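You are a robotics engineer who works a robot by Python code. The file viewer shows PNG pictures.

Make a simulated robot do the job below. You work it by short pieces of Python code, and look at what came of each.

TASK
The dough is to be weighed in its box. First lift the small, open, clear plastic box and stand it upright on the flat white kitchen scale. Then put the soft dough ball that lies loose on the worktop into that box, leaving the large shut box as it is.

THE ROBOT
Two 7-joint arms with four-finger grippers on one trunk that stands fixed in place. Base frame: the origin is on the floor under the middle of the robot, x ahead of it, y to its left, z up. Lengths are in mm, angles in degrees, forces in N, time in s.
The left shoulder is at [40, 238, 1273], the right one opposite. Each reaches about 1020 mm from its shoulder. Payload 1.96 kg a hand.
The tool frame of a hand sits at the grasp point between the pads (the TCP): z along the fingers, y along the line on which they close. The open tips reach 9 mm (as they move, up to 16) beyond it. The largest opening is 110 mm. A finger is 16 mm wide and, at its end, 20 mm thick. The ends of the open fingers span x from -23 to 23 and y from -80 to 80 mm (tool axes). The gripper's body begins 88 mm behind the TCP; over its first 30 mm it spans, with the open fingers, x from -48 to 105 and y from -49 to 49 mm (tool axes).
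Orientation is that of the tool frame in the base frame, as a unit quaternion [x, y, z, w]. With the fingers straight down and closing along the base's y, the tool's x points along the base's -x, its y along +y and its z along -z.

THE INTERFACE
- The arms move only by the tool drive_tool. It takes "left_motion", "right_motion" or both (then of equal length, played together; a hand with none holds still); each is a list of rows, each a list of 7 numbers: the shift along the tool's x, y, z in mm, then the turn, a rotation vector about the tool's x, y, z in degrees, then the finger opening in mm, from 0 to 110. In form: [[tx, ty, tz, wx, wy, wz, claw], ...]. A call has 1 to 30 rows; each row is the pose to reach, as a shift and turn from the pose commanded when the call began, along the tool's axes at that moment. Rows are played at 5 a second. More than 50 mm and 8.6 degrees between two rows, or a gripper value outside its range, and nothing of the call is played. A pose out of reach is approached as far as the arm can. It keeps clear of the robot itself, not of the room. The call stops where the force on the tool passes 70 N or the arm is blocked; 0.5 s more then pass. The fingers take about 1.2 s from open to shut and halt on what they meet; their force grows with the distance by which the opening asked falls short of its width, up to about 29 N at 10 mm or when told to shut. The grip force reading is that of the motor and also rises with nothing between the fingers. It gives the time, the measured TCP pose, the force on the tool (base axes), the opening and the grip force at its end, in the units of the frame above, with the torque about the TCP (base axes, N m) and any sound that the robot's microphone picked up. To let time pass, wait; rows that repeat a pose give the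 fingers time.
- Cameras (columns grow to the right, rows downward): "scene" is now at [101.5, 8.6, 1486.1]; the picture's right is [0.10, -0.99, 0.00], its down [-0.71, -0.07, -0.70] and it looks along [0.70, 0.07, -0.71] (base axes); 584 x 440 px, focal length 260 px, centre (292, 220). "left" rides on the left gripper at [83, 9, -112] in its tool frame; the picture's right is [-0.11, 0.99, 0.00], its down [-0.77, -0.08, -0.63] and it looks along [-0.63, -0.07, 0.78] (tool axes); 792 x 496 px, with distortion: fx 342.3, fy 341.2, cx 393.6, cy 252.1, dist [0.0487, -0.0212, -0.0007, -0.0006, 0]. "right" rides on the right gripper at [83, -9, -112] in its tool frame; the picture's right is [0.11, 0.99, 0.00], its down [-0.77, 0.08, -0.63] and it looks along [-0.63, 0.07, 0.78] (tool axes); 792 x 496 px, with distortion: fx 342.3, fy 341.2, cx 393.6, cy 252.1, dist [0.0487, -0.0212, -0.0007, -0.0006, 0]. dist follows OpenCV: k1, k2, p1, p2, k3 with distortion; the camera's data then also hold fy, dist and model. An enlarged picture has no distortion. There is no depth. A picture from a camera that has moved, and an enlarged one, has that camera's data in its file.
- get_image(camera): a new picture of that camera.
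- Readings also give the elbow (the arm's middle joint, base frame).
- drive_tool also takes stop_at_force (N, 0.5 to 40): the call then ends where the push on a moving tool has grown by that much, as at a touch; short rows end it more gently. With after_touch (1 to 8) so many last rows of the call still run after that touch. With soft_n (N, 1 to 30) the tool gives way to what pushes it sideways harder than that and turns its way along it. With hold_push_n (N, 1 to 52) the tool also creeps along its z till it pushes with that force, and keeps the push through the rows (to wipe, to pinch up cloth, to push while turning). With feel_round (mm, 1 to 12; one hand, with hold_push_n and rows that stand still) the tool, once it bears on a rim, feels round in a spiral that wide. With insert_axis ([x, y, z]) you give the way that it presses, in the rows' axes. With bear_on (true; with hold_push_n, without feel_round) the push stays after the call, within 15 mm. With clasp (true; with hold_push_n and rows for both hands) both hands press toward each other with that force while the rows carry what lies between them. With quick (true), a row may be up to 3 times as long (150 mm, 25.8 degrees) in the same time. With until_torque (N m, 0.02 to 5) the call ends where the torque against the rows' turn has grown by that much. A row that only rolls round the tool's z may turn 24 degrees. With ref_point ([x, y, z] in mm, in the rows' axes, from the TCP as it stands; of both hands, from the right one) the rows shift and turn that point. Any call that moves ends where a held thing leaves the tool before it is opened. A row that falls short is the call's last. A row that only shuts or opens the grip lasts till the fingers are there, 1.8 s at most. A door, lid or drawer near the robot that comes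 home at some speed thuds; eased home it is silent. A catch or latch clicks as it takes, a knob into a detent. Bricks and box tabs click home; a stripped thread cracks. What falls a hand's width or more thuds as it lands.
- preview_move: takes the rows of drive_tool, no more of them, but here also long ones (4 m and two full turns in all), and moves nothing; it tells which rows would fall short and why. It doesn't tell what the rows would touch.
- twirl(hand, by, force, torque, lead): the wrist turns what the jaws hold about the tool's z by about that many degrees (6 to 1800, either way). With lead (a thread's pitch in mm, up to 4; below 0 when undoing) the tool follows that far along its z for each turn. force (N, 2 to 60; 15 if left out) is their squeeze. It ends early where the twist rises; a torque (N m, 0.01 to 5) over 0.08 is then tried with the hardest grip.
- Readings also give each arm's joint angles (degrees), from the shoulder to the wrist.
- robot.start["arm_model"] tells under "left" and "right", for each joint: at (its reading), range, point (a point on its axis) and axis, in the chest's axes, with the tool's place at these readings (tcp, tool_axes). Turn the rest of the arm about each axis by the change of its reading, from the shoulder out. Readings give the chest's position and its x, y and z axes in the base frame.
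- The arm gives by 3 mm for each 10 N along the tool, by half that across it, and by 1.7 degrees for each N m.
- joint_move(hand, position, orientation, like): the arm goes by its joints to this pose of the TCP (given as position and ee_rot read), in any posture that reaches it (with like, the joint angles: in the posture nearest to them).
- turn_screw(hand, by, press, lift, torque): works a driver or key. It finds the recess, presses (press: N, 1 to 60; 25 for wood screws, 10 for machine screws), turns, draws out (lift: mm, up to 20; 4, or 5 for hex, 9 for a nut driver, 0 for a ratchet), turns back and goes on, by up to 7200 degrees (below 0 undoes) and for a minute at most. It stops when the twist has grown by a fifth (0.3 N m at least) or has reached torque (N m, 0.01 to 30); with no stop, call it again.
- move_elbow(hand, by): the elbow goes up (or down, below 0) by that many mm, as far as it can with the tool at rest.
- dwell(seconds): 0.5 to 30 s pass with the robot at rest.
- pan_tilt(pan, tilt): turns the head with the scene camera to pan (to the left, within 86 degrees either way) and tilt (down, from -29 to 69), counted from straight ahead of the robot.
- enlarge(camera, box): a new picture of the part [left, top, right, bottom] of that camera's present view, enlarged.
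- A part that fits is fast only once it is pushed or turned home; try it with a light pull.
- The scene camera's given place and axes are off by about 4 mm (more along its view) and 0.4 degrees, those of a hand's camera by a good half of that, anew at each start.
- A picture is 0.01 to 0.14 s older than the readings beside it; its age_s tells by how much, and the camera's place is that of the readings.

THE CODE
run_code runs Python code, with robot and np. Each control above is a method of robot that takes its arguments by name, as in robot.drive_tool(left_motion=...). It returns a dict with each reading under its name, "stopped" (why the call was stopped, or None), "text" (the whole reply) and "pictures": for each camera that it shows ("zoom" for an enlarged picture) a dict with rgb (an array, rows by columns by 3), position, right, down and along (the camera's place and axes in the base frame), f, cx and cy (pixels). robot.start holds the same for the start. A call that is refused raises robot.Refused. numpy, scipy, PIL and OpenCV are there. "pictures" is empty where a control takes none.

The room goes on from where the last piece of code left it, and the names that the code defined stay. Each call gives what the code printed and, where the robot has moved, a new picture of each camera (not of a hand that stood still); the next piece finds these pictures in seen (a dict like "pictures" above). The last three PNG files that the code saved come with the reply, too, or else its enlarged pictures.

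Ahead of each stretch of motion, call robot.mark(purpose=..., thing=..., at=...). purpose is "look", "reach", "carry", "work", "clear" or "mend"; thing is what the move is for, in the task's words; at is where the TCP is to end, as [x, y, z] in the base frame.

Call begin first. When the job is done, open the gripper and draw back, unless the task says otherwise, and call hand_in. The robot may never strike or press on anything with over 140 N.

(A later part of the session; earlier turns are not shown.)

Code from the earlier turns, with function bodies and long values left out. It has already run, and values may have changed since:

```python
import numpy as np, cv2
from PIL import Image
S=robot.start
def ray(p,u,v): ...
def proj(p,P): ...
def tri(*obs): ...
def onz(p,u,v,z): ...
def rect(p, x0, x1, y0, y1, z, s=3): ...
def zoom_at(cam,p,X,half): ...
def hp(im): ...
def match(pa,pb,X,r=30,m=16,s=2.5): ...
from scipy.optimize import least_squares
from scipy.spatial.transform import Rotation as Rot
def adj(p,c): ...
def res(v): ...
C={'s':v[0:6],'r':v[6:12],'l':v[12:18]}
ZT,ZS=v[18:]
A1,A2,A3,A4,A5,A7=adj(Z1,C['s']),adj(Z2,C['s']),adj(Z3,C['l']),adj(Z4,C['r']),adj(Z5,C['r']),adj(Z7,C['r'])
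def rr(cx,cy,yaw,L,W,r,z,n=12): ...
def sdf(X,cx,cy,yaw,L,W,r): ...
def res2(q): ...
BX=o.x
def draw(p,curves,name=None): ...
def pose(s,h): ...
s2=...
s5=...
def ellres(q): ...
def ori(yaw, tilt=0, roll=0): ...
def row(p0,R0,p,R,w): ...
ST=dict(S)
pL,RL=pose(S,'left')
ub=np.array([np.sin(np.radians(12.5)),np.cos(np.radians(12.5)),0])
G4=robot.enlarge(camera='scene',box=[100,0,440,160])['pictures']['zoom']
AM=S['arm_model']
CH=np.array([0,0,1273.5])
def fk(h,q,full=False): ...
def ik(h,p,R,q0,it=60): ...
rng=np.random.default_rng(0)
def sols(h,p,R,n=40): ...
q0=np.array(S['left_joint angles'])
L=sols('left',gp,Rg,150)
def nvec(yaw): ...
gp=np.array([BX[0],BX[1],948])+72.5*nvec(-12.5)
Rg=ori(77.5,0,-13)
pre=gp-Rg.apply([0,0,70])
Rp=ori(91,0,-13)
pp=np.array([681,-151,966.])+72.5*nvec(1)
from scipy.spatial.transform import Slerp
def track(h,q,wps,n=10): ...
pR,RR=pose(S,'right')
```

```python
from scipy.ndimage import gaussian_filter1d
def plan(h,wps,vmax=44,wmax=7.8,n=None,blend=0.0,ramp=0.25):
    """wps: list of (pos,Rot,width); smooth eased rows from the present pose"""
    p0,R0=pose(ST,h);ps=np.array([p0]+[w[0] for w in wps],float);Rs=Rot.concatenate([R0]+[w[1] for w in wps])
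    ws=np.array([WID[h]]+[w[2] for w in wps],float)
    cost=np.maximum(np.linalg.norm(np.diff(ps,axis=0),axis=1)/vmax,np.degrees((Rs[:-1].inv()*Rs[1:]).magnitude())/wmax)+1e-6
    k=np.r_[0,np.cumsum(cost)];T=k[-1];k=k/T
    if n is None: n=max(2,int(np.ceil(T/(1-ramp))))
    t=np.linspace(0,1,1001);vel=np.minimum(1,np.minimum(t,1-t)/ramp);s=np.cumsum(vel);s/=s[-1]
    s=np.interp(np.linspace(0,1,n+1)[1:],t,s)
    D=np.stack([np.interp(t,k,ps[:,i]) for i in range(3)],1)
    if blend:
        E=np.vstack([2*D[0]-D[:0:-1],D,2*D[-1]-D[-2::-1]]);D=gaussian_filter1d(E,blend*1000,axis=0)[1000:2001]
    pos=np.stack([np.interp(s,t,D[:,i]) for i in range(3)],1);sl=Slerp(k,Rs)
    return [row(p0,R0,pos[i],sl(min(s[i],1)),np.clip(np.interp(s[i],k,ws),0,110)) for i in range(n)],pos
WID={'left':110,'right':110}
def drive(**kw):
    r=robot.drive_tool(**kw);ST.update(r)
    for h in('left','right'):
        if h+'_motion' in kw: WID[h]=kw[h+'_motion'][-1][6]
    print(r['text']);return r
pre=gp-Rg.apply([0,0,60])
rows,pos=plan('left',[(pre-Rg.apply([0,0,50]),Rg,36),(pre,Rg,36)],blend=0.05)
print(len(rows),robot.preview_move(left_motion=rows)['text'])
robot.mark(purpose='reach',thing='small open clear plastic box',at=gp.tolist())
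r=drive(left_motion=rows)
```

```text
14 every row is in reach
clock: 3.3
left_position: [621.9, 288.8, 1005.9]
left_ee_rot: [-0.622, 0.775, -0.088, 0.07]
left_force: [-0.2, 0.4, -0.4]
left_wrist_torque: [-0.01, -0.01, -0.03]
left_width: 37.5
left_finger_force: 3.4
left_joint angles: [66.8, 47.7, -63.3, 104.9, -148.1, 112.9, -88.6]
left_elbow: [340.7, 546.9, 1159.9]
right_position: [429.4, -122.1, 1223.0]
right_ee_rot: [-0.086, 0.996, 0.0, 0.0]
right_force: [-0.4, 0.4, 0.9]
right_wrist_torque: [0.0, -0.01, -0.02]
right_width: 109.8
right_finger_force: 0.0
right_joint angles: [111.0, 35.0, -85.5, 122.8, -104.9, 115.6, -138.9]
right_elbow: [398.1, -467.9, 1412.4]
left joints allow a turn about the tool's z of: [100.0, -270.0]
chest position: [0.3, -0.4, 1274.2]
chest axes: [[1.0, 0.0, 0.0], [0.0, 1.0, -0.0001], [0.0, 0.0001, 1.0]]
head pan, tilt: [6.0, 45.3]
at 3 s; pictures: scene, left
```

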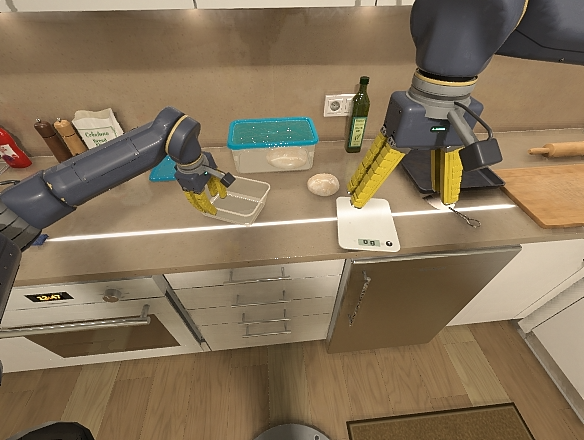

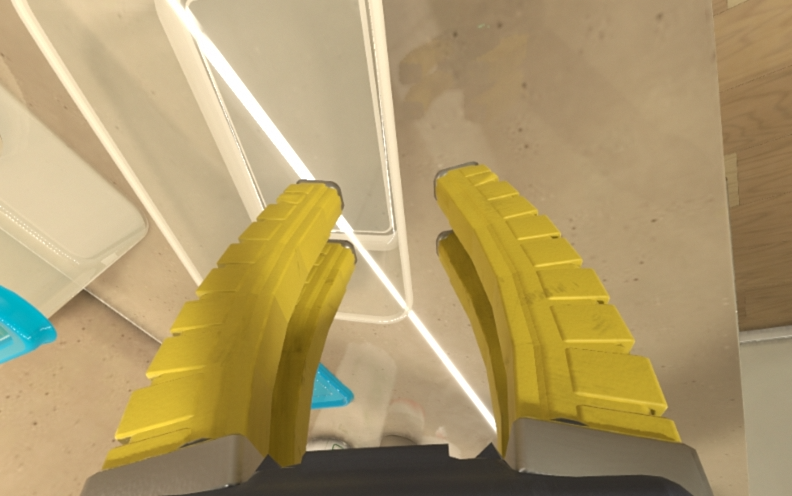

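```python
PL=seen['left'];p1,R1=pose(ST,'left')
def tool_pt(p,uv,x,p0,R0):
    o,d=ray(p,*uv);o=R0.inv().apply(o-p0);d=R0.inv().apply(d);return o+d*(x-o[0])/d[0]
for uv in [(436,178),(460,200),(490,250),(510,320),(521,410),(478,164),(530,200),(600,275),(665,405),(338,186),(310,225),(275,290),(255,360),(245,430),(298,182)]:
    print(uv,tool_pt(PL,uv,22,p1,R1))
H1=robot.enlarge(camera='left',box=[240,130,560,340])['pictures']['zoom']
H2=robot.enlarge(camera='scene',box=[160,140,290,238])['pictures']['zoom']
cs=[rr(*BX),rr(*BX[:3],175,120,16,ZT+2)]
draw(PL,cs,'a.png');draw(H1,cs,'b.png');draw(adj(H2,C['s']),[],'c.png');
```

```text
(436, 178) [22.   18.88  7.57]
(460, 200) [ 22.    25.35 -10.  ]
(490, 250) [ 22.    29.46 -37.73]
(510, 320) [ 22.    28.51 -62.24]
(521, 410) [ 22.    25.22 -81.93]
(478, 164) [22.   36.07 15.64]
(530, 200) [ 22.    47.09 -14.21]
(600, 275) [ 22.    52.45 -50.47]
(665, 405) [ 22.    48.64 -82.05]
(338, 186) [ 22.   -19.18   8.97]
(310, 225) [ 22.   -25.31 -16.94]
(275, 290) [ 22.   -28.91 -46.88]
(255, 360) [ 22.   -27.31 -68.22]
(245, 430) [ 22.   -24.26 -82.91]
(298, 182) [ 22.   -36.64  15.79]
at 3 s; pictures: a.png, b.png, c.png
```

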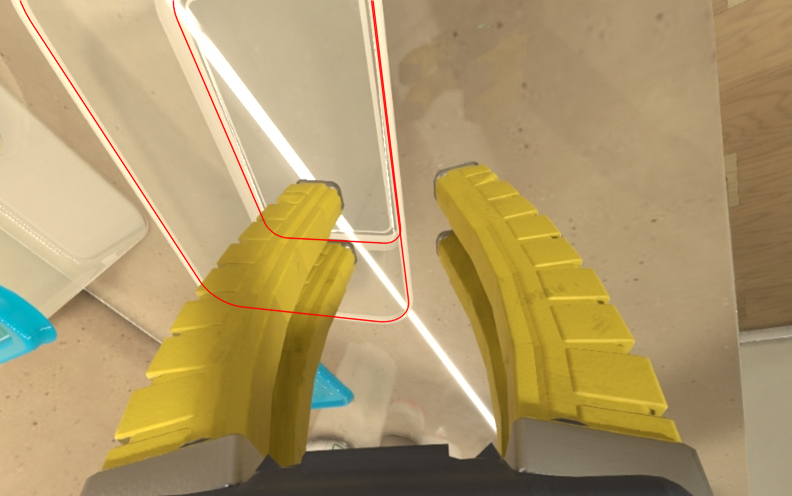

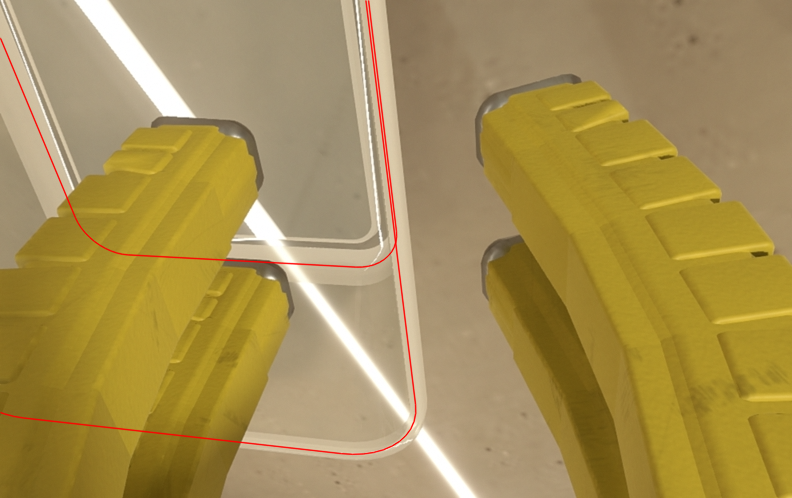

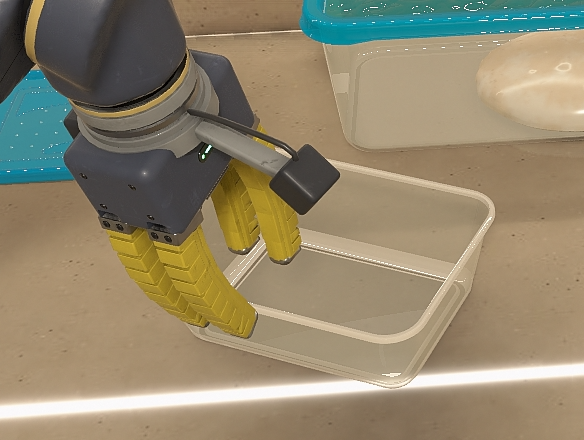

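```python
gp=np.array([BX[0],BX[1],943])+71.7*nvec(-12.5)
robot.mark(purpose='reach',thing='small open clear plastic box',at=gp.tolist())
rows,pos=plan('left',[(gp,Rg,30)],n=5)
rows+= [rows[-1][:6]+[0.0]]
r=drive(left_motion=rows)
H2=robot.enlarge(camera='scene',box=[160,140,290,238])['pictures']['zoom']
```

```text
clock: 5.4
left_position: [636.5, 279.0, 942.9]
left_ee_rot: [-0.621, 0.775, -0.09, 0.072]
left_force: [-1.0, 0.4, 0.5]
left_wrist_torque: [-0.01, 0.0, 0.02]
left_width: 1.3
left_finger_force: 24.9
left_joint angles: [62.6, 45.4, -65.7, 100.5, -148.9, 104.7, -85.8]
left_elbow: [340.6, 531.9, 1133.2]
right_position: [429.4, -122.2, 1223.0]
right_ee_rot: [-0.086, 0.996, 0.0, 0.0]
right_force: [0.5, -0.4, 0.7]
right_wrist_torque: [-0.03, 0.0, 0.0]
right_width: 109.8
right_finger_force: 0.1
right_joint angles: [111.0, 35.0, -85.5, 122.8, -104.9, 115.6, -138.9]
right_elbow: [398.1, -467.9, 1412.4]
left joints allow a turn about the tool's z of: [100.0, -270.0]
chest position: [0.3, -0.5, 1274.2]
chest axes: [[1.0, 0.0, 0.0], [0.0, 1.0, 0.0], [0.0, 0.0, 1.0]]
head pan, tilt: [6.0, 45.3]
at 5 s; pictures: scene, left, 066_zoom.png
```

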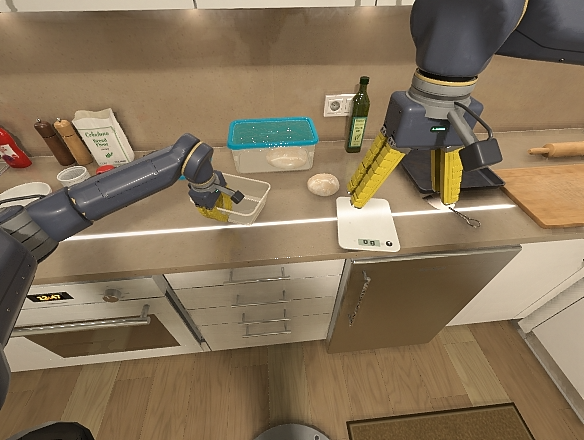

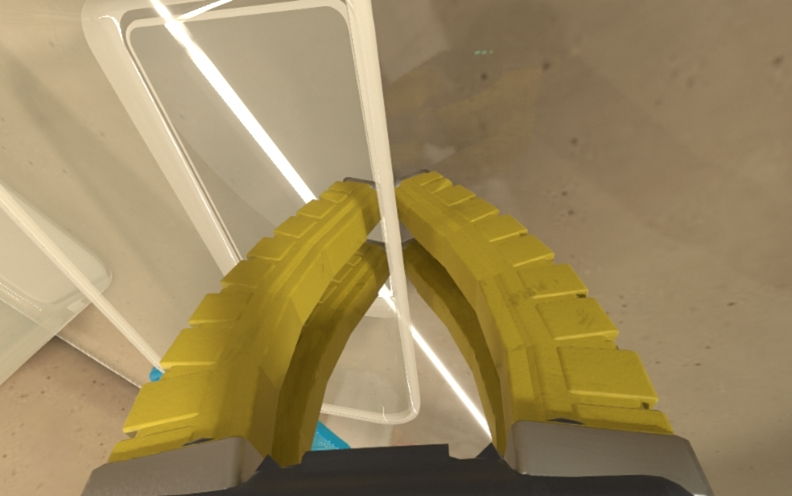

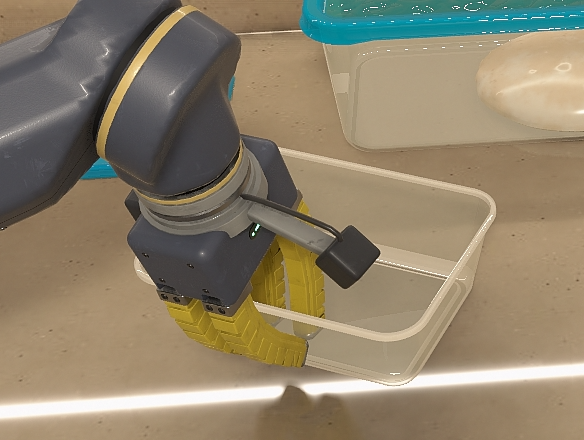

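```python
PG=seen['left'];pg,Rgm=pose(ST,'left')
robot.mark(purpose='carry',thing='small open clear plastic box',at=[609,-152,962])
rows,pos=plan('left',[(pg+[-2,0,35],Rg,0),(pg+[-8,-12,85],Rg,0)],n=5,blend=0.1)
r=drive(left_motion=rows)
H2=robot.enlarge(camera='scene',box=[150,125,290,230])['pictures']['zoom']
```

```text
clock: 6.8
left_position: [629.9, 265.4, 1029.5]
left_ee_rot: [-0.621, 0.775, -0.088, 0.068]
left_force: [0.1, -0.1, -1.2]
left_wrist_torque: [0.02, 0.02, -0.01]
left_width: 0.6
left_finger_force: 25.6
left_joint angles: [72.0, 45.7, -67.1, 104.0, -145.6, 113.2, -86.1]
left_elbow: [355.9, 537.1, 1183.0]
right_position: [429.4, -122.1, 1223.0]
right_ee_rot: [-0.086, 0.996, 0.0, 0.0]
right_force: [-0.2, -0.3, -0.6]
right_wrist_torque: [-0.01, 0.01, 0.01]
right_width: 109.8
right_finger_force: 0.1
right_joint angles: [111.0, 35.0, -85.5, 122.8, -104.9, 115.6, -138.9]
right_elbow: [398.1, -467.9, 1412.4]
left joints allow a turn about the tool's z of: [100.0, -270.0]
chest position: [0.3, -0.5, 1274.2]
chest axes: [[1.0, 0.0, 0.0], [0.0, 1.0, 0.0], [0.0, 0.0, 1.0]]
head pan, tilt: [6.0, 45.3]
at 7 s; pictures: scene, left, 069_zoom.png
```

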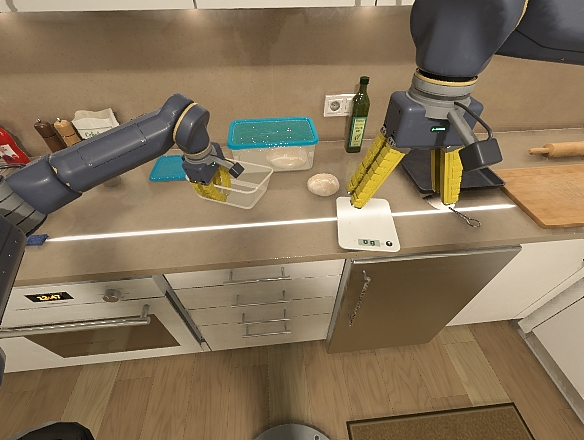

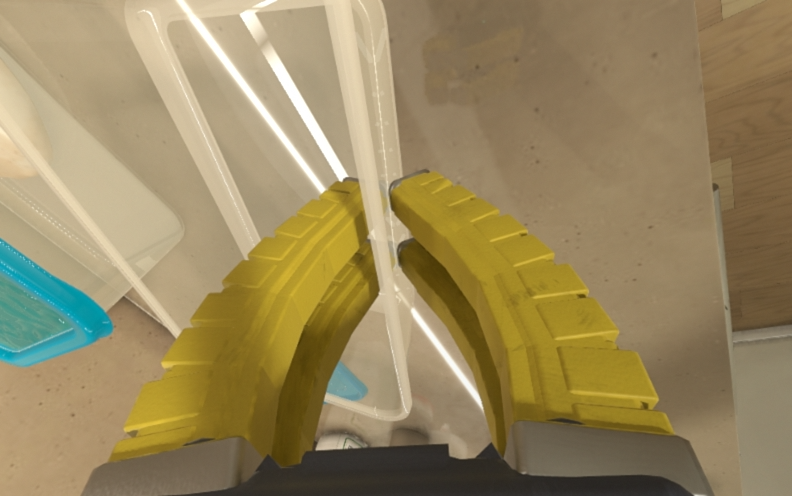

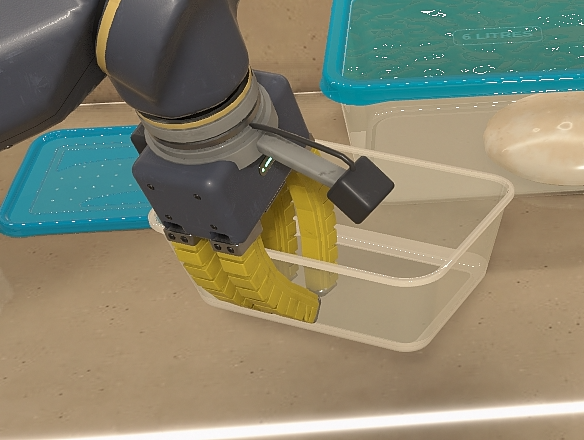

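```python
BD=(BX[3]+0.5,BX[4]+0.5,BX[5])
def boxcurves(c,R):
    return [c+R.apply(rr(0,0,0,*BD,0)),c+R.apply(rr(0,0,0,175,120,16,-66))]
def fitbox(obs,c0,R0):
    def f(q):
        c=q[:3];R=Rot.from_rotvec(q[3:],degrees=True)*R0;r=[]
        for p,l in obs:
            for u,w in l:
                o,d=ray(p,u,w);o=R.inv().apply(o-c);d=R.inv().apply(d);t=-o[2]/d[2]
                r.append(sdf(o+d*t,0,0,0,*BD)/(0.5+t/600))
        return np.array(r)
    o=least_squares(f,np.r_[c0,0,0,0]);R=Rot.from_rotvec(o.x[3:],degrees=True)*R0
    print('rim centre',o.x[:3],'yaw,pitch,roll',R.as_euler('ZYX',degrees=True),'res',o.fun.round(1));return o.x[:3],R
AH=adj(H2,C['s']);PL=seen['left']
cB,RB=fitbox([(AH,[(400,156),(470,171),(511,187),(480,226),(450,263),(415,281),(360,274),(270,254),(152,220)]),(PL,[(10,150),(70,220),(130,290),(170,333),(338,10),(360,130),(385,270),(403,380),(395,416),(345,404)])],[700,255,1040],Rot.from_euler('ZY',[-12.5,10],degrees=True))
draw(PL,boxcurves(cB,RB),'a.png');draw(AH,boxcurves(cB,RB),'b.png')
p1,R1=pose(ST,'left');Rrel=R1.inv()*RB;crel=R1.inv().apply(cB-p1)
# scale outline
sc=np.array([onz(A4,u,w,ZS) for u,w in [(181,250),(560,285),(400,73),(340,451)]]);print(sc, onz(A4,261,102,ZS))
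RBt=Rot.from_euler('ZY',[1.3,2],degrees=True);Rp=RBt*Rrel.inv();pp=np.array([681,-152,ZS+2])+RBt.apply([0,0,68.5])-Rp.apply(crel)
print(pp,Rp.apply([0,0,1]))
rows,pos=plan('left',[(pp+[0,0,40],Rp,0)],vmax=38)
print(len(rows),robot.preview_move(left_motion=rows+[row(p1,R1,pp,Rp,0)])['text'])
track('left',np.array(ST['left_joint angles']),[(pp+[0,0,40],Rp),(pp,Rp)])
```

```text
rim centre [ 700.02  251.33 1047.89] yaw,pitch,roll [-12.46   6.87  -0.81] res [-2.  -3.7 -0.7 -0.2  0.4  0.1  0.5  0.  -0.4  0.9  0.7  1.7 -1.5 -0.4 -0.2  0.  -0.7  0.6 -0.5]
[[ 679.74 -235.37  917.98]
 [ 652.17  -66.46  917.98]
 [ 567.16 -156.79  917.98]
 [ 787.38 -147.38  917.98]] [ 595.46 -208.97  917.98]
[ 613.74 -154.53  964.03] [ 0.3   0.02 -0.95]
15 every row is in reach
True [  76.   -4.  -79.   81. -164.  120.  -50.] elbow [ 468.  175. 1176.] wrist [ 545. -158. 1221.]
True [  74.   -4.  -81.   80. -164.  116.  -48.] elbow [ 463.  176. 1154.] wrist [ 545. -158. 1181.]
at 7 s; pictures: scene, a.png, b.png
```

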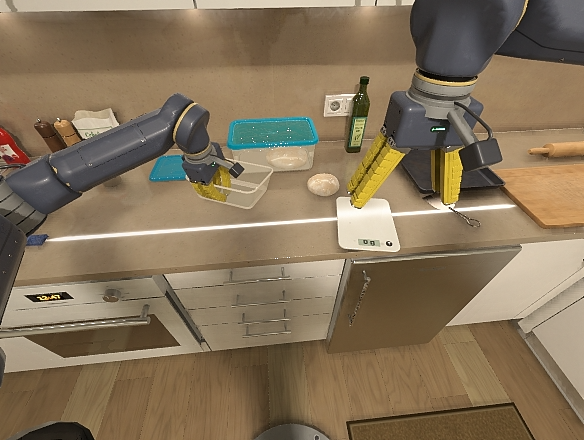

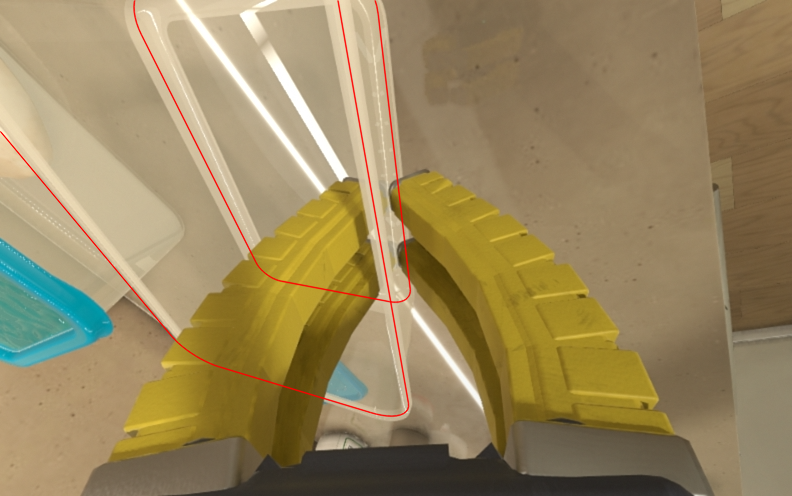

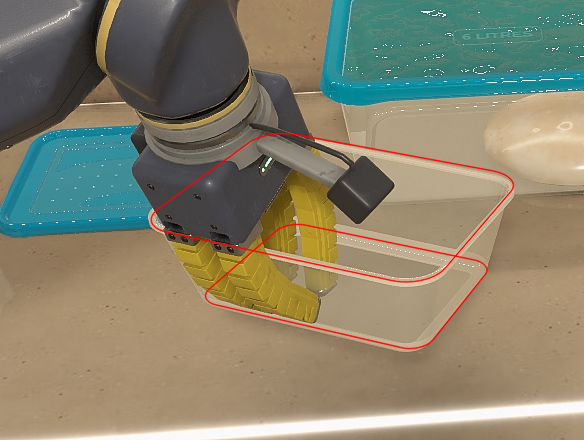

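```python
robot.mark(purpose='carry',thing='small open clear plastic box',at=pp.tolist())
rows,pos=plan('left',[(pp+[0,40,62],Rp,0),(pp+[0,0,24],Rp,0)],vmax=38,blend=0.05)
r=drive(left_motion=rows)
H2=robot.enlarge(camera='scene',box=[290,150,450,270])['pictures']['zoom']
H3=robot.get_image(camera='right')['pictures']['right']
Image.fromarray(H3['rgb']).save('a.png');Image.fromarray(H2['rgb']).save('b.png')
```

```text
clock: 10.3
left_position: [615.3, -150.5, 986.2]
left_ee_rot: [0.704, -0.693, 0.105, -0.115]
left_force: [1.5, 0.5, 0.0]
left_wrist_torque: [-0.08, -0.11, 0.02]
left_width: 3.5
left_finger_force: 25.2
left_joint angles: [85.8, -3.0, -95.1, 81.1, -142.9, 101.3, -34.2]
left_elbow: [477.1, 181.1, 1237.1]
right_position: [429.3, -122.1, 1223.0]
right_ee_rot: [-0.086, 0.996, 0.0, 0.0]
right_force: [0.1, -0.1, -0.6]
right_wrist_torque: [0.04, -0.01, 0.02]
right_width: 109.8
right_finger_force: 0.0
right_joint angles: [111.0, 35.0, -85.5, 122.8, -104.9, 115.6, -138.9]
right_elbow: [398.1, -467.9, 1412.4]
left joints allow a turn about the tool's z of: [150.0, -220.0]
chest position: [0.3, -0.5, 1274.2]
chest axes: [[1.0, 0.0, 0.0], [0.0, 1.0, 0.0], [0.0, 0.0, 1.0]]
head pan, tilt: [6.0, 45.3]
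at 10 s; pictures: scene, left, a.png, b.png
```

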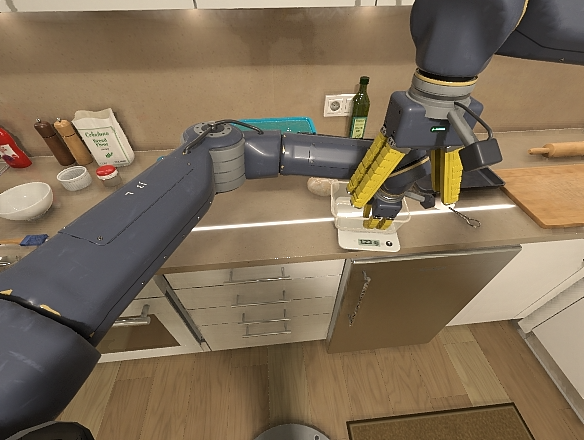

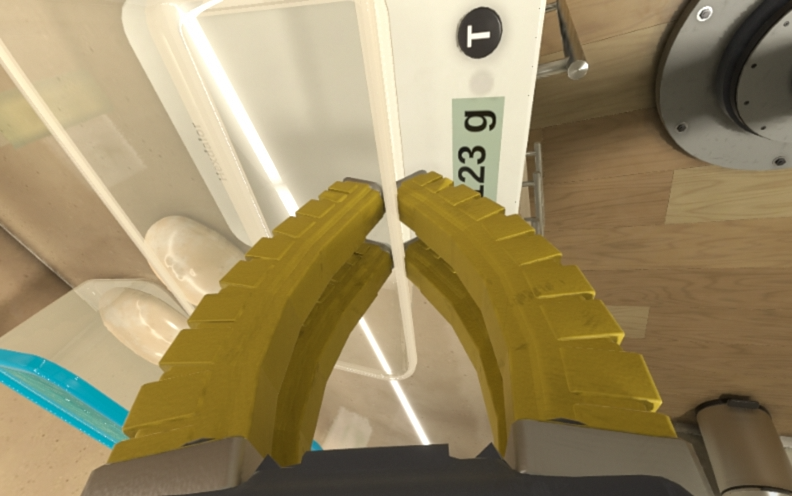

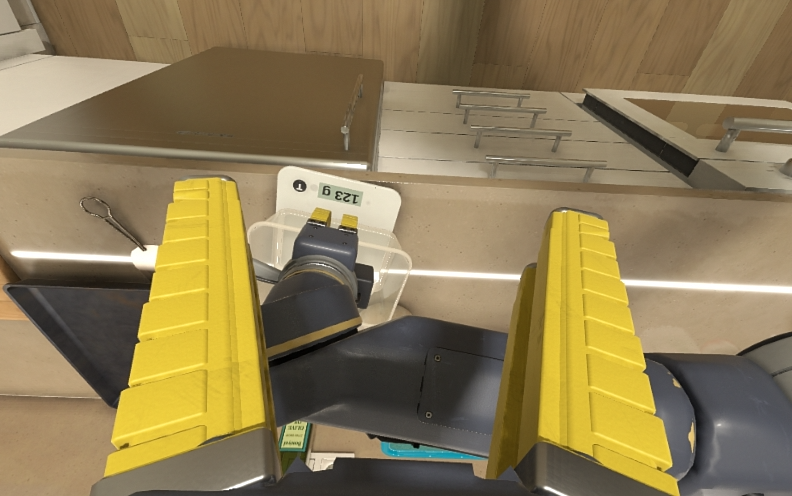

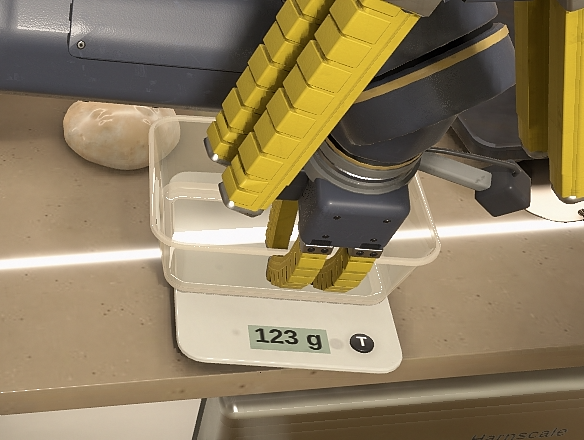

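```python
AH=adj(H2,C['s']);PL=seen['left'];AR=adj(H3,C['r'])
cB,RB=fitbox([(AH,[(185,118),(153,135),(154,190),(157,230),(185,247),(240,251),(410,261),(436,248),(427,213)]),
 (PL,[(10,62),(70,150),(130,234),(180,300),(366,10),(380,130),(404,320),(395,377),(345,371)]),(AR,[(275,225),(385,248),(409,266),(398,300)])],[690,-150,988],Rot.from_euler('ZY',[1,0],degrees=True))
print('bottom centre',cB+RB.apply([0,0,-68]))
draw(PL,boxcurves(cB,RB),'a.png');draw(AH,boxcurves(cB,RB),'b.png')
print('T button',tri((PL,480,32),(A4,261,102)),onz(AH,362,343,ZS))
DL=robot.enlarge(camera='left',box=[100,195,300,330])['pictures']['zoom'];Image.fromarray(DL['rgb']).save('c.png')
```

```text
rim centre [ 692.67 -146.91  989.04] yaw,pitch,roll [1.46 0.03 1.52] res [-1.2 -0.6 -0.2  0.3  1.1  0.7 -1.5 -1.  -0.3 -0.8  0.5  1.3 -1.   1.2  0.3 -0.9 -1.5  1.7 -1.   0.2 -1.6  0.4]
bottom centre [ 692.58 -145.11  921.07]
T button (array([ 593.8, -209.6,  919.6]), [1.1, 1.1]) [ 595.69 -209.55  917.98]
at 10 s; pictures: a.png, b.png, c.png
```

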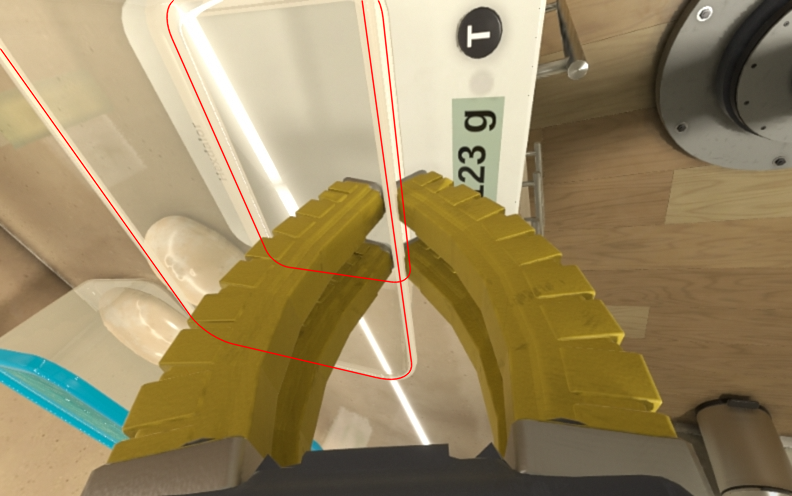

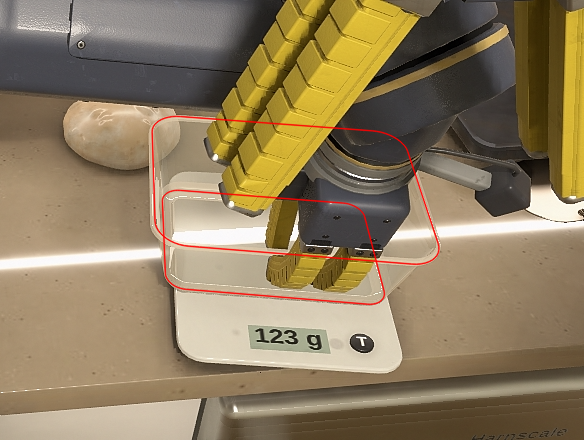

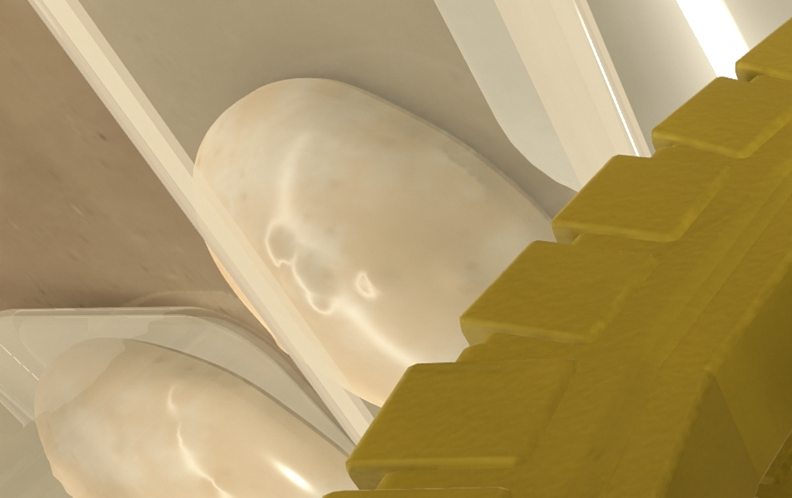

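```python
s6=[(194,165),(207,131),(240,98),(300,77),(350,84),(410,111),(470,148),(530,195),(212,256),(250,313),(355,393)]
def ellres(q):
    c=q[:3];a,b,yaw,h=q[3:7]
    T=np.diag([1/a,1/b,1/h])@Rot.from_euler('z',-yaw,degrees=True).as_matrix();r=[]
    for p,l in((A2,s2),(A5,s5),(DL,s6)):
        for u,w in l:
            o,d=ray(p,u,w);o=T@(o-c);d=T@d;d/=np.linalg.norm(d)
            r.append((np.linalg.norm(o-d*(o@d))-1)*50)
    return np.array(r)
o=least_squares(ellres,[836,-24,922,54,55,0,22]);print(o.x,o.fun.round(1));DG=o.x
rimpts=cB+RB.apply(rr(0,0,0,BD[0]+5,BD[1]+5,BD[2]+2,2,n=30))
rimpts=np.vstack([np.linspace(a,b,40) for a,b in zip(rimpts,np.roll(rimpts,-1,0))])
def clear(p,R):
    q=R.inv().apply(rimpts-p)
    def bx(lo,hi): return np.linalg.norm(np.maximum(np.maximum(np.array(lo)-q,q-np.array(hi)),0),axis=1).min().round(1)
    return 'fingers',bx([-23,-80,-88],[23,80,16]),'body',bx([-48,-49,-140],[105,49,-88])
for yaw in (5,15,25):
  for t in (14,16,18):
    print(yaw,t,clear(np.r_[DG[:2],920],ori(180+yaw,-t)),np.linalg.norm(np.r_[DG[:2],920]-ori(180+yaw,-t).apply([0,0,228])-[40,-238.3,1273.5]))
```

```text
[854.74 -19.71 911.13  54.47  57.6   18.99  28.09] [ 0.2  0.4 -1.3 -0.5 -1.2  0.3 -0.9 -1.7 -0.5  0.7  0.9  0.6  0.2 -0.  -0.7  1.2 -0.9  0.1  1.   0.1 -0.8 -0.3 -1.   0.9  1.4 -1.3  0.7 -0.9  0.5  0.4 -1.
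  0.6  0.2  0.4  1.8  1.2 -1.  -2.  -0.5  0.9  1.2  0.1]
5 14 ('fingers', np.float64(43.1), 'body', np.float64(17.9)) 800.3053693771369
5 16 ('fingers', np.float64(40.1), 'body', np.float64(14.6)) 793.2046472995277
5 18 ('fingers', np.float64(37.2), 'body', np.float64(11.3)) 786.2407605961686
15 14 ('fingers', np.float64(47.4), 'body', np.float64(22.1)) 799.4184061640599
15 16 ('fingers', np.float64(44.4), 'body', np.float64(18.8)) 792.1849353576863
15 18 ('fingers', np.float64(41.6), 'body', np.float64(15.4)) 785.0873314547082
25 14 ('fingers', np.float64(48.2), 'body', np.float64(22.9)) 800.2989561118735
25 16 ('fingers', np.float64(45.2), 'body', np.float64(19.6)) 793.1972748321326
25 18 ('fingers', np.float64(42.4), 'body', np.float64(16.2)) 786.2324221116012
at 10 s; pictures: none, as the robot has not moved
```

```python
p1,R1=pose(ST,'left')
park=np.array([590,190,1090.])
robot.mark(purpose='clear',thing='small open clear plastic box',at=park.tolist())
WID['left']=36
rows,pos=plan('left',[(p1+[-3,0,62],R1,36),(park,R1,36)],blend=0.04)
rows=[[0,0,0,0,0,0,36.]]+rows
print(pos[:5],robot.preview_move(left_motion=rows)['text'])
r=drive(left_motion=rows)
H2=robot.enlarge(camera='scene',box=[290,150,450,270])['pictures']['zoom']
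H3=robot.enlarge(camera='right',box=[200,155,500,355])['pictures']['zoom']
Image.fromarray(H3['rgb']).save('a.png');Image.fromarray(H2['rgb']).save('b.png')
```

```text
[[ 614.99 -150.5   992.68]
 [ 614.05 -150.43 1011.89]
 [ 612.43 -145.95 1039.99]
 [ 609.9  -113.73 1052.65]
 [ 607.2   -72.57 1057.77]] every row is in reach
clock: 13.9
left_position: [585.8, 189.1, 1088.5]
left_ee_rot: [0.707, -0.69, 0.107, -0.116]
left_force: [0.1, -1.3, -0.3]
left_wrist_torque: [-0.02, 0.0, 0.0]
left_width: 37.2
left_finger_force: 3.7
left_joint angles: [95.9, 41.5, -92.7, 116.0, -135.4, 103.1, -45.7]
left_elbow: [391.8, 507.1, 1309.5]
right_position: [429.4, -122.1, 1223.0]
right_ee_rot: [-0.086, 0.996, 0.0, 0.0]
right_force: [0.2, -0.1, 0.7]
right_wrist_torque: [-0.02, 0.02, -0.01]
right_width: 109.8
right_finger_force: 0.1
right_joint angles: [111.0, 35.0, -85.5, 122.8, -104.9, 115.6, -138.9]
right_elbow: [398.1, -467.9, 1412.4]
left joints allow a turn about the tool's z of: [140.0, -240.0]
chest position: [0.3, -0.4, 1274.2]
chest axes: [[1.0, 0.0, 0.0], [0.0, 1.0, 0.0], [0.0, 0.0, 1.0]]
head pan, tilt: [6.0, 45.3]
at 14 s; pictures: scene, left, a.png, b.png
```

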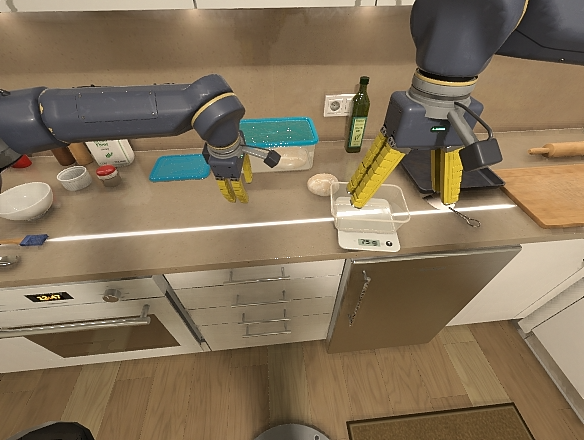

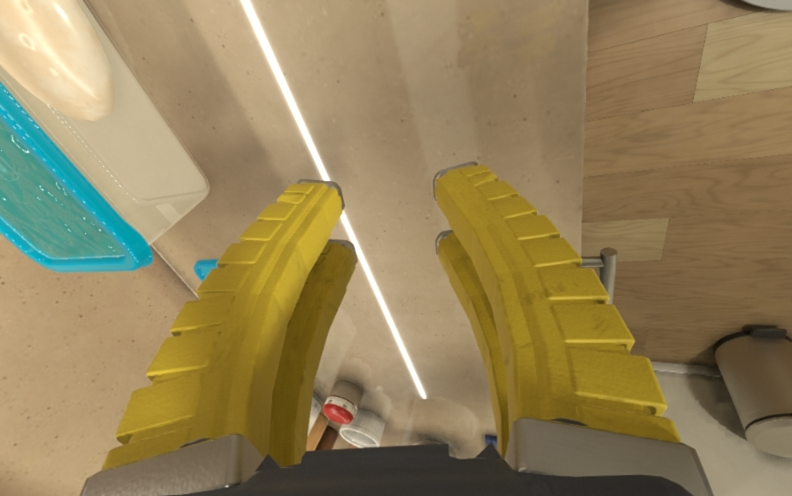

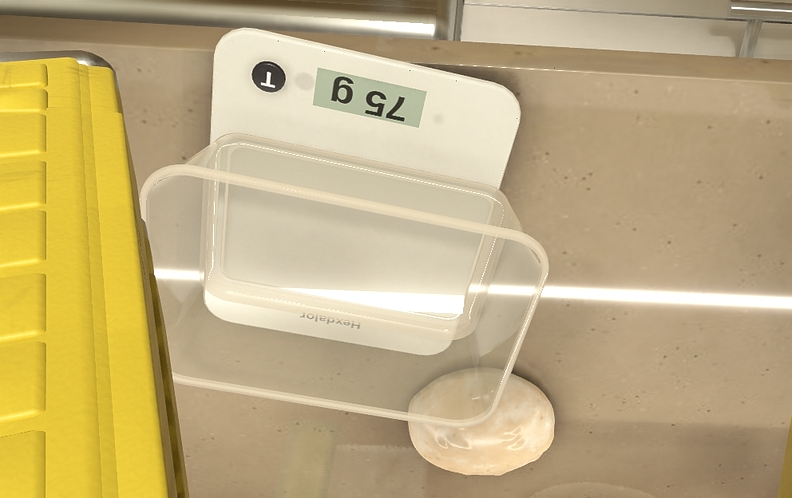

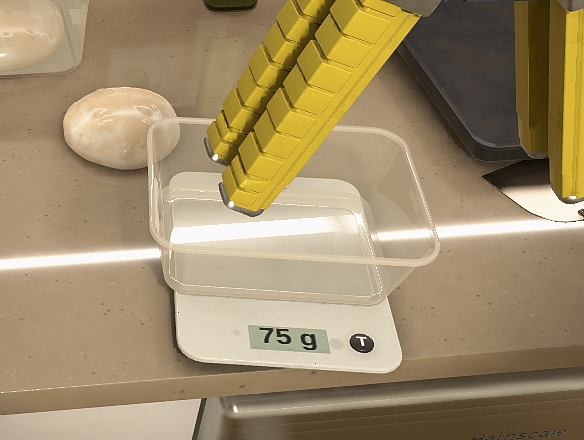

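```python
AH=adj(H2,C['s']);AR=adj(H3,C['r'])
cB,RB=fitbox([(AH,[(185,120),(151,140),(152,190),(154,228),(185,251),(260,255),(400,262),(436,250),(421,194),(403,143),(360,128)]),
 (AR,[(200,172),(340,200),(490,230),(545,268),(524,331),(497,400),(460,422),(320,403),(200,383),(144,195)])],[690,-150,988],Rot.from_euler('ZY',[1,0],degrees=True))
rimpts=cB+RB.apply(rr(0,0,0,BD[0]+5,BD[1]+5,BD[2]+2,2,n=30))
rimpts=np.vstack([np.linspace(a,b,40) for a,b in zip(rimpts,np.roll(rimpts,-1,0))])
pR,RR=pose(ST,'right')
for t in (17,18,19,20,21,22):
    Rd=ori(195,-t);dp=np.array([851,-20.5,917.])
    print(t,clear(dp,Rd),robot.preview_move(right_motion=[row(pR,RR,[630,-85,1135],ori(-78),110),row(pR,RR,[825,-28,1035],Rd,110),row(pR,RR,dp,Rd,110)])['text'])
```

```text
rim centre [ 693.2  -145.93  986.73] yaw,pitch,roll [ 1.56 -0.07 -0.41] res [ 0.5 -0.6 -0.4 -0.7  0.5  0.4  0.  -0.3 -0.   0.2  0.5  0.1 -0.3 -0.6 -0.1  0.7  0.4 -0.8  0.3 -0.5 -0.4]
17 ('fingers', np.float64(38.8), 'body', np.float64(13.5)) every row is in reach
18 ('fingers', np.float64(37.4), 'body', np.float64(11.8)) every row is in reach
19 ('fingers', np.float64(35.9), 'body', np.float64(10.2)) every row is in reach
20 ('fingers', np.float64(34.5), 'body', np.float64(8.5)) every row is in reach
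21 ('fingers', np.float64(33.1), 'body', np.float64(6.8)) every row is in reach
22 ('fingers', np.float64(31.8), 'body', np.float64(5.1)) every row is in reach
at 14 s; pictures: scene
```

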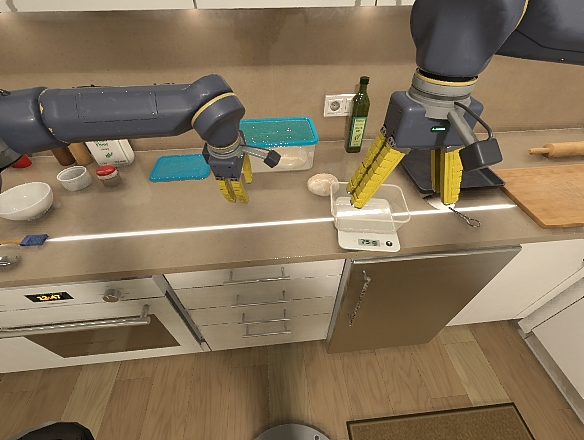

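```python
Rd=ori(195,-19);dp=np.array([852,-20.5,919.])
rows,pos=plan('right',[([640,-95,1140],ori(-85),110),([828,-28,1045],Rd,110),([847,-22,968],Rd,110)],wmax=8.3,blend=0.025,ramp=0.15)
print(len(rows),[clear(p,Rd) for p in pos[-6:]])
pv=robot.preview_move(right_motion=rows)['text'];print(pv)
if 'every row' in pv:
    robot.mark(purpose='reach',thing='soft dough ball',at=dp.tolist())
    r=drive(right_motion=rows)
```

```text
28 [('fingers', np.float64(50.2), 'body', np.float64(133.8)), ('fingers', np.float64(50.8), 'body', np.float64(117.4)), ('fingers', np.float64(50.9), 'body', np.float64(90.3)), ('fingers', np.float64(49.3), 'body', np.float64(66.8)), ('fingers', np.float64(48.1), 'body', np.float64(52.6)), ('fingers', np.float64(47.8), 'body', np.float64(48.0))]
every row is in reach
clock: 19.9
left_position: [585.9, 188.7, 1088.4]
left_ee_rot: [0.706, -0.691, 0.105, -0.116]
left_force: [-0.1, 0.3, -0.5]
left_wrist_torque: [0.0, -0.01, 0.0]
left_width: 37.2
left_finger_force: 3.8
left_joint angles: [96.0, 41.4, -92.8, 115.9, -135.4, 103.2, -45.7]
left_elbow: [394.0, 504.9, 1309.5]
right_position: [846.6, -23.2, 968.0]
right_ee_rot: [0.978, 0.128, 0.163, -0.023]
right_force: [0.2, 0.4, 0.1]
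right_wrist_torque: [0.0, 0.01, 0.01]
right_width: 109.8
right_finger_force: 0.2
right_joint angles: [78.4, 1.1, -74.2, 37.8, -140.8, 85.8, -3.8]
right_elbow: [475.9, -212.7, 1192.4]
right joints allow a turn about the tool's z of: [180.0, -170.0]
chest position: [0.3, -0.4, 1274.2]
chest axes: [[1.0, 0.0, 0.0], [0.0, 1.0, -0.0001], [0.0, 0.0001, 1.0]]
head pan, tilt: [6.0, 45.3]
at 20 s; pictures: scene, right
```

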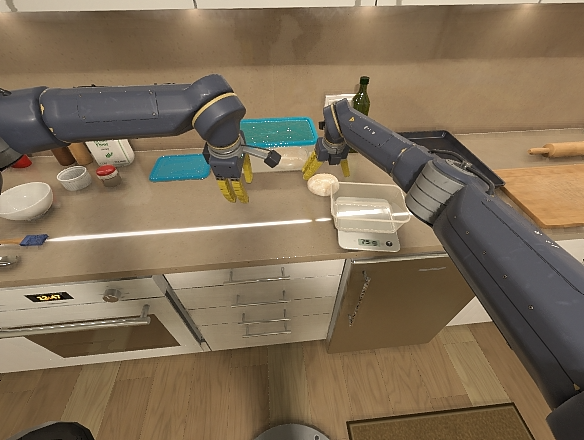

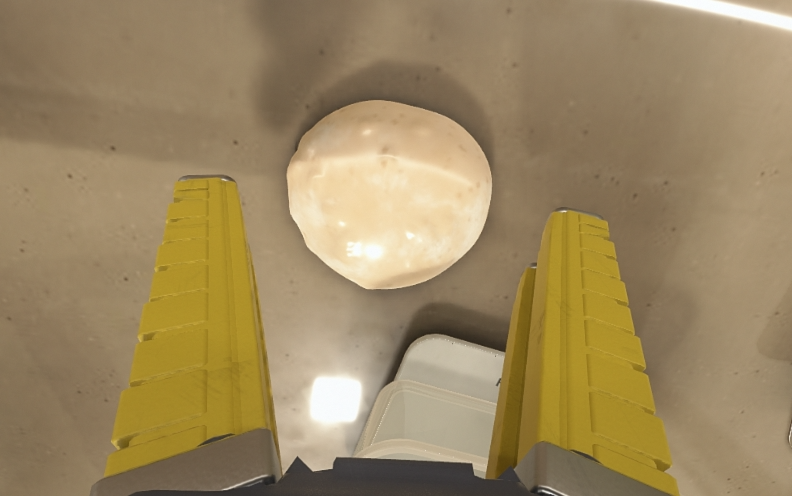

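```python
PD=seen['right'];p2,R2=pose(ST,'right')
s7=[(287,175),(301,138),(335,110),(375,100),(420,107),(460,124),(484,153),(492,190),(483,230),(455,265),(415,285),(368,289),(335,270),(307,245),(290,210)]
for z in (908,912,918):
    Q=np.array([onz(PD,u,w,z) for u,w in s7])
    o=least_squares(lambda q:np.linalg.norm(Q[:,:2]-q[:2],axis=1)-q[2],[850,-20,55]);print(z,o.x)
    print('  widths',[(a,round(float(np.ptp(Q@[-np.sin(np.radians(a)),np.cos(np.radians(a)),0])),1)) for a in range(-30,100,15)])
    T=R2.inv().apply(Q-p2);print('  tool y',T[:,1].min(),T[:,1].max())
def ellres(q):
    c=q[:3];a,b,yaw,h=q[3:7]
    T=np.diag([1/a,1/b,1/h])@Rot.from_euler('z',-yaw,degrees=True).as_matrix();r=[]
    for p,l in((A2,s2),(A5,s5),(DL,s6),(PD,s7)):
        for u,w in l:
            o,d=ray(p,u,w);o=T@(o-c);d=T@d;d/=np.linalg.norm(d)
            r.append((np.linalg.norm(o-d*(o@d))-1)*50)
    return np.array(r)
o=least_squares(ellres,DG);print(o.x);DG=o.x
a=rect(PD,760,950,-130,90,900,2.5);b=rect(A5,760,950,-130,90,900,2.5)
Image.fromarray(np.hstack([a,b])).save('a.png')
for X in [(815,62,900),(830,-105,900)]:
    Y,mx=match(PD,A5,np.array(X,float),r=20,m=10);print(X,Y,mx,tri((PD,*proj(PD,np.array(X,float))[0]),(A5,*proj(A5,Y)[0])))
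H2=robot.enlarge(camera='scene',box=[275,120,395,210])['pictures']['zoom'];Image.fromarray(H2['rgb']).save('b.png')
```

```text
908 [847.79 -21.89  55.9 ]
  widths [(-30, 111.7), (-15, 113.1), (0, 115.2), (15, 114.2), (30, 114.6), (45, 112.7), (60, 110.4), (75, 108.6), (90, 108.1)]
  tool y -58.30661759566206 55.8524272196097
912 [848.55 -21.51  54.74]
  widths [(-30, 109.4), (-15, 110.7), (0, 112.8), (15, 111.8), (30, 112.2), (45, 110.4), (60, 108.1), (75, 106.3), (90, 105.9)]
  tool y -57.2991026149964 54.49272509679642
918 [849.69 -20.93  53.01]
  widths [(-30, 105.9), (-15, 107.2), (0, 109.3), (15, 108.2), (30, 108.6), (45, 106.9), (60, 104.7), (75, 103.0), (90, 102.5)]
  tool y -55.7878301439979 52.453171912576536
[850.68 -20.74 913.6   51.38  57.11  14.49  30.16]
(815, 62, 900) [813.   67.6 900. ] 0.2507465183734894 (array([813.9,  65.3, 898.5]), [2.7, 2.7])
(830, -105, 900) [ 836.8 -104.6  900. ] 0.4187270402908325 (array([ 831.4, -104.1,  904.1]), [1.1, 1.1])
at 20 s; pictures: a.png, b.png
```

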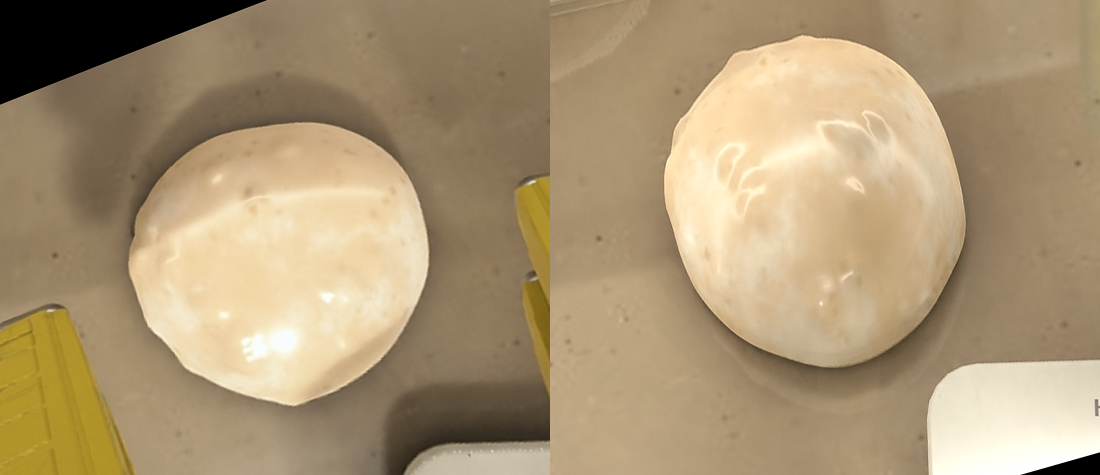

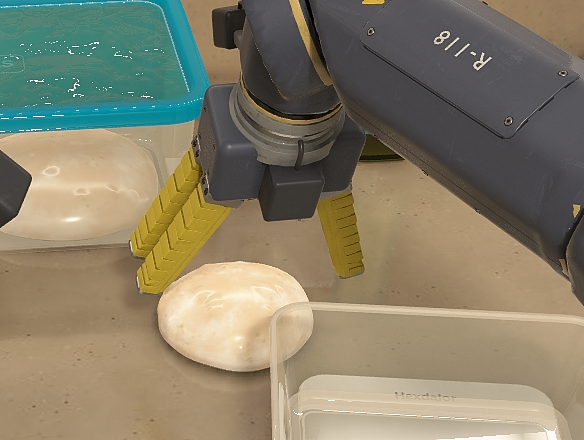

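```python
dp=np.array([850,-21.5,922.])
robot.mark(purpose='reach',thing='soft dough ball',at=dp.tolist())
rows,pos=plan('right',[(dp+[0,0,25],Rd,110),(dp,Rd,110)],n=6,blend=0.05)
r=drive(right_motion=rows,stop_at_force=8)
if not r['stopped']:
    r=drive(right_motion=[[0,0,0,0,0,0,w] for w in (100.,90.,80.,74.,74.,74.)])
H2=robot.enlarge(camera='scene',box=[275,130,395,220])['pictures']['zoom']
```

```text
clock: 22.2
left_position: [585.9, 188.8, 1088.3]
left_ee_rot: [0.706, -0.691, 0.105, -0.116]
left_force: [0.3, -0.2, -1.1]
left_wrist_torque: [0.02, -0.03, 0.0]
left_width: 37.2
left_finger_force: 3.1
left_joint angles: [96.0, 41.4, -92.8, 115.9, -135.4, 103.2, -45.7]
left_elbow: [394.0, 504.9, 1309.5]
right_position: [850.1, -20.4, 922.1]
right_ee_rot: [0.978, 0.128, 0.164, -0.023]
right_force: [-0.3, 0.3, -0.2]
right_wrist_torque: [-0.02, -0.01, 0.0]
right_width: 109.8
right_finger_force: 0.1
right_joint angles: [75.7, -1.9, -73.6, 30.6, -139.9, 80.1, -5.3]
right_elbow: [469.2, -192.2, 1172.9]
right joints allow a turn about the tool's z of: [180.0, -170.0]
chest position: [0.3, -0.3, 1274.2]
chest axes: [[1.0, 0.0, 0.0], [0.0, 1.0, -0.0002], [0.0, 0.0002, 1.0]]
head pan, tilt: [6.0, 45.3]
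clock: 24.6
left_position: [585.8, 188.6, 1088.4]
left_ee_rot: [0.706, -0.691, 0.105, -0.116]
left_force: [0.7, -1.1, 0.1]
left_mean force: [-0.09, -0.04, 0.09]
left_wrist_torque: [-0.01, 0.02, -0.01]
left_width: 37.2
left_finger_force: 3.7
left_joint angles: [96.0, 41.4, -92.8, 115.9, -135.4, 103.2, -45.7]
left_elbow: [394.0, 504.9, 1309.5]
right_position: [850.4, -22.1, 923.2]
right_ee_rot: [0.978, 0.128, 0.164, -0.021]
right_force: [-0.1, -0.3, 2.8]
right_mean force: [-0.5, -0.17, 1.76]
right_wrist_torque: [-0.01, -0.02, 0.01]
right_width: 77.4
right_finger_force: 9.0
right_joint angles: [75.8, -1.8, -73.8, 30.8, -140.2, 80.2, -5.0]
right_elbow: [469.2, -192.2, 1172.9]
right joints allow a turn about the tool's z of: [180.0, -170.0]
chest position: [0.2, -0.5, 1274.2]
chest axes: [[1.0, 0.0, 0.0001], [0.0, 1.0, 0.0], [-0.0001, 0.0, 1.0]]
head pan, tilt: [6.0, 45.3]
at 25 s; pictures: scene, right, 096_zoom.png
```

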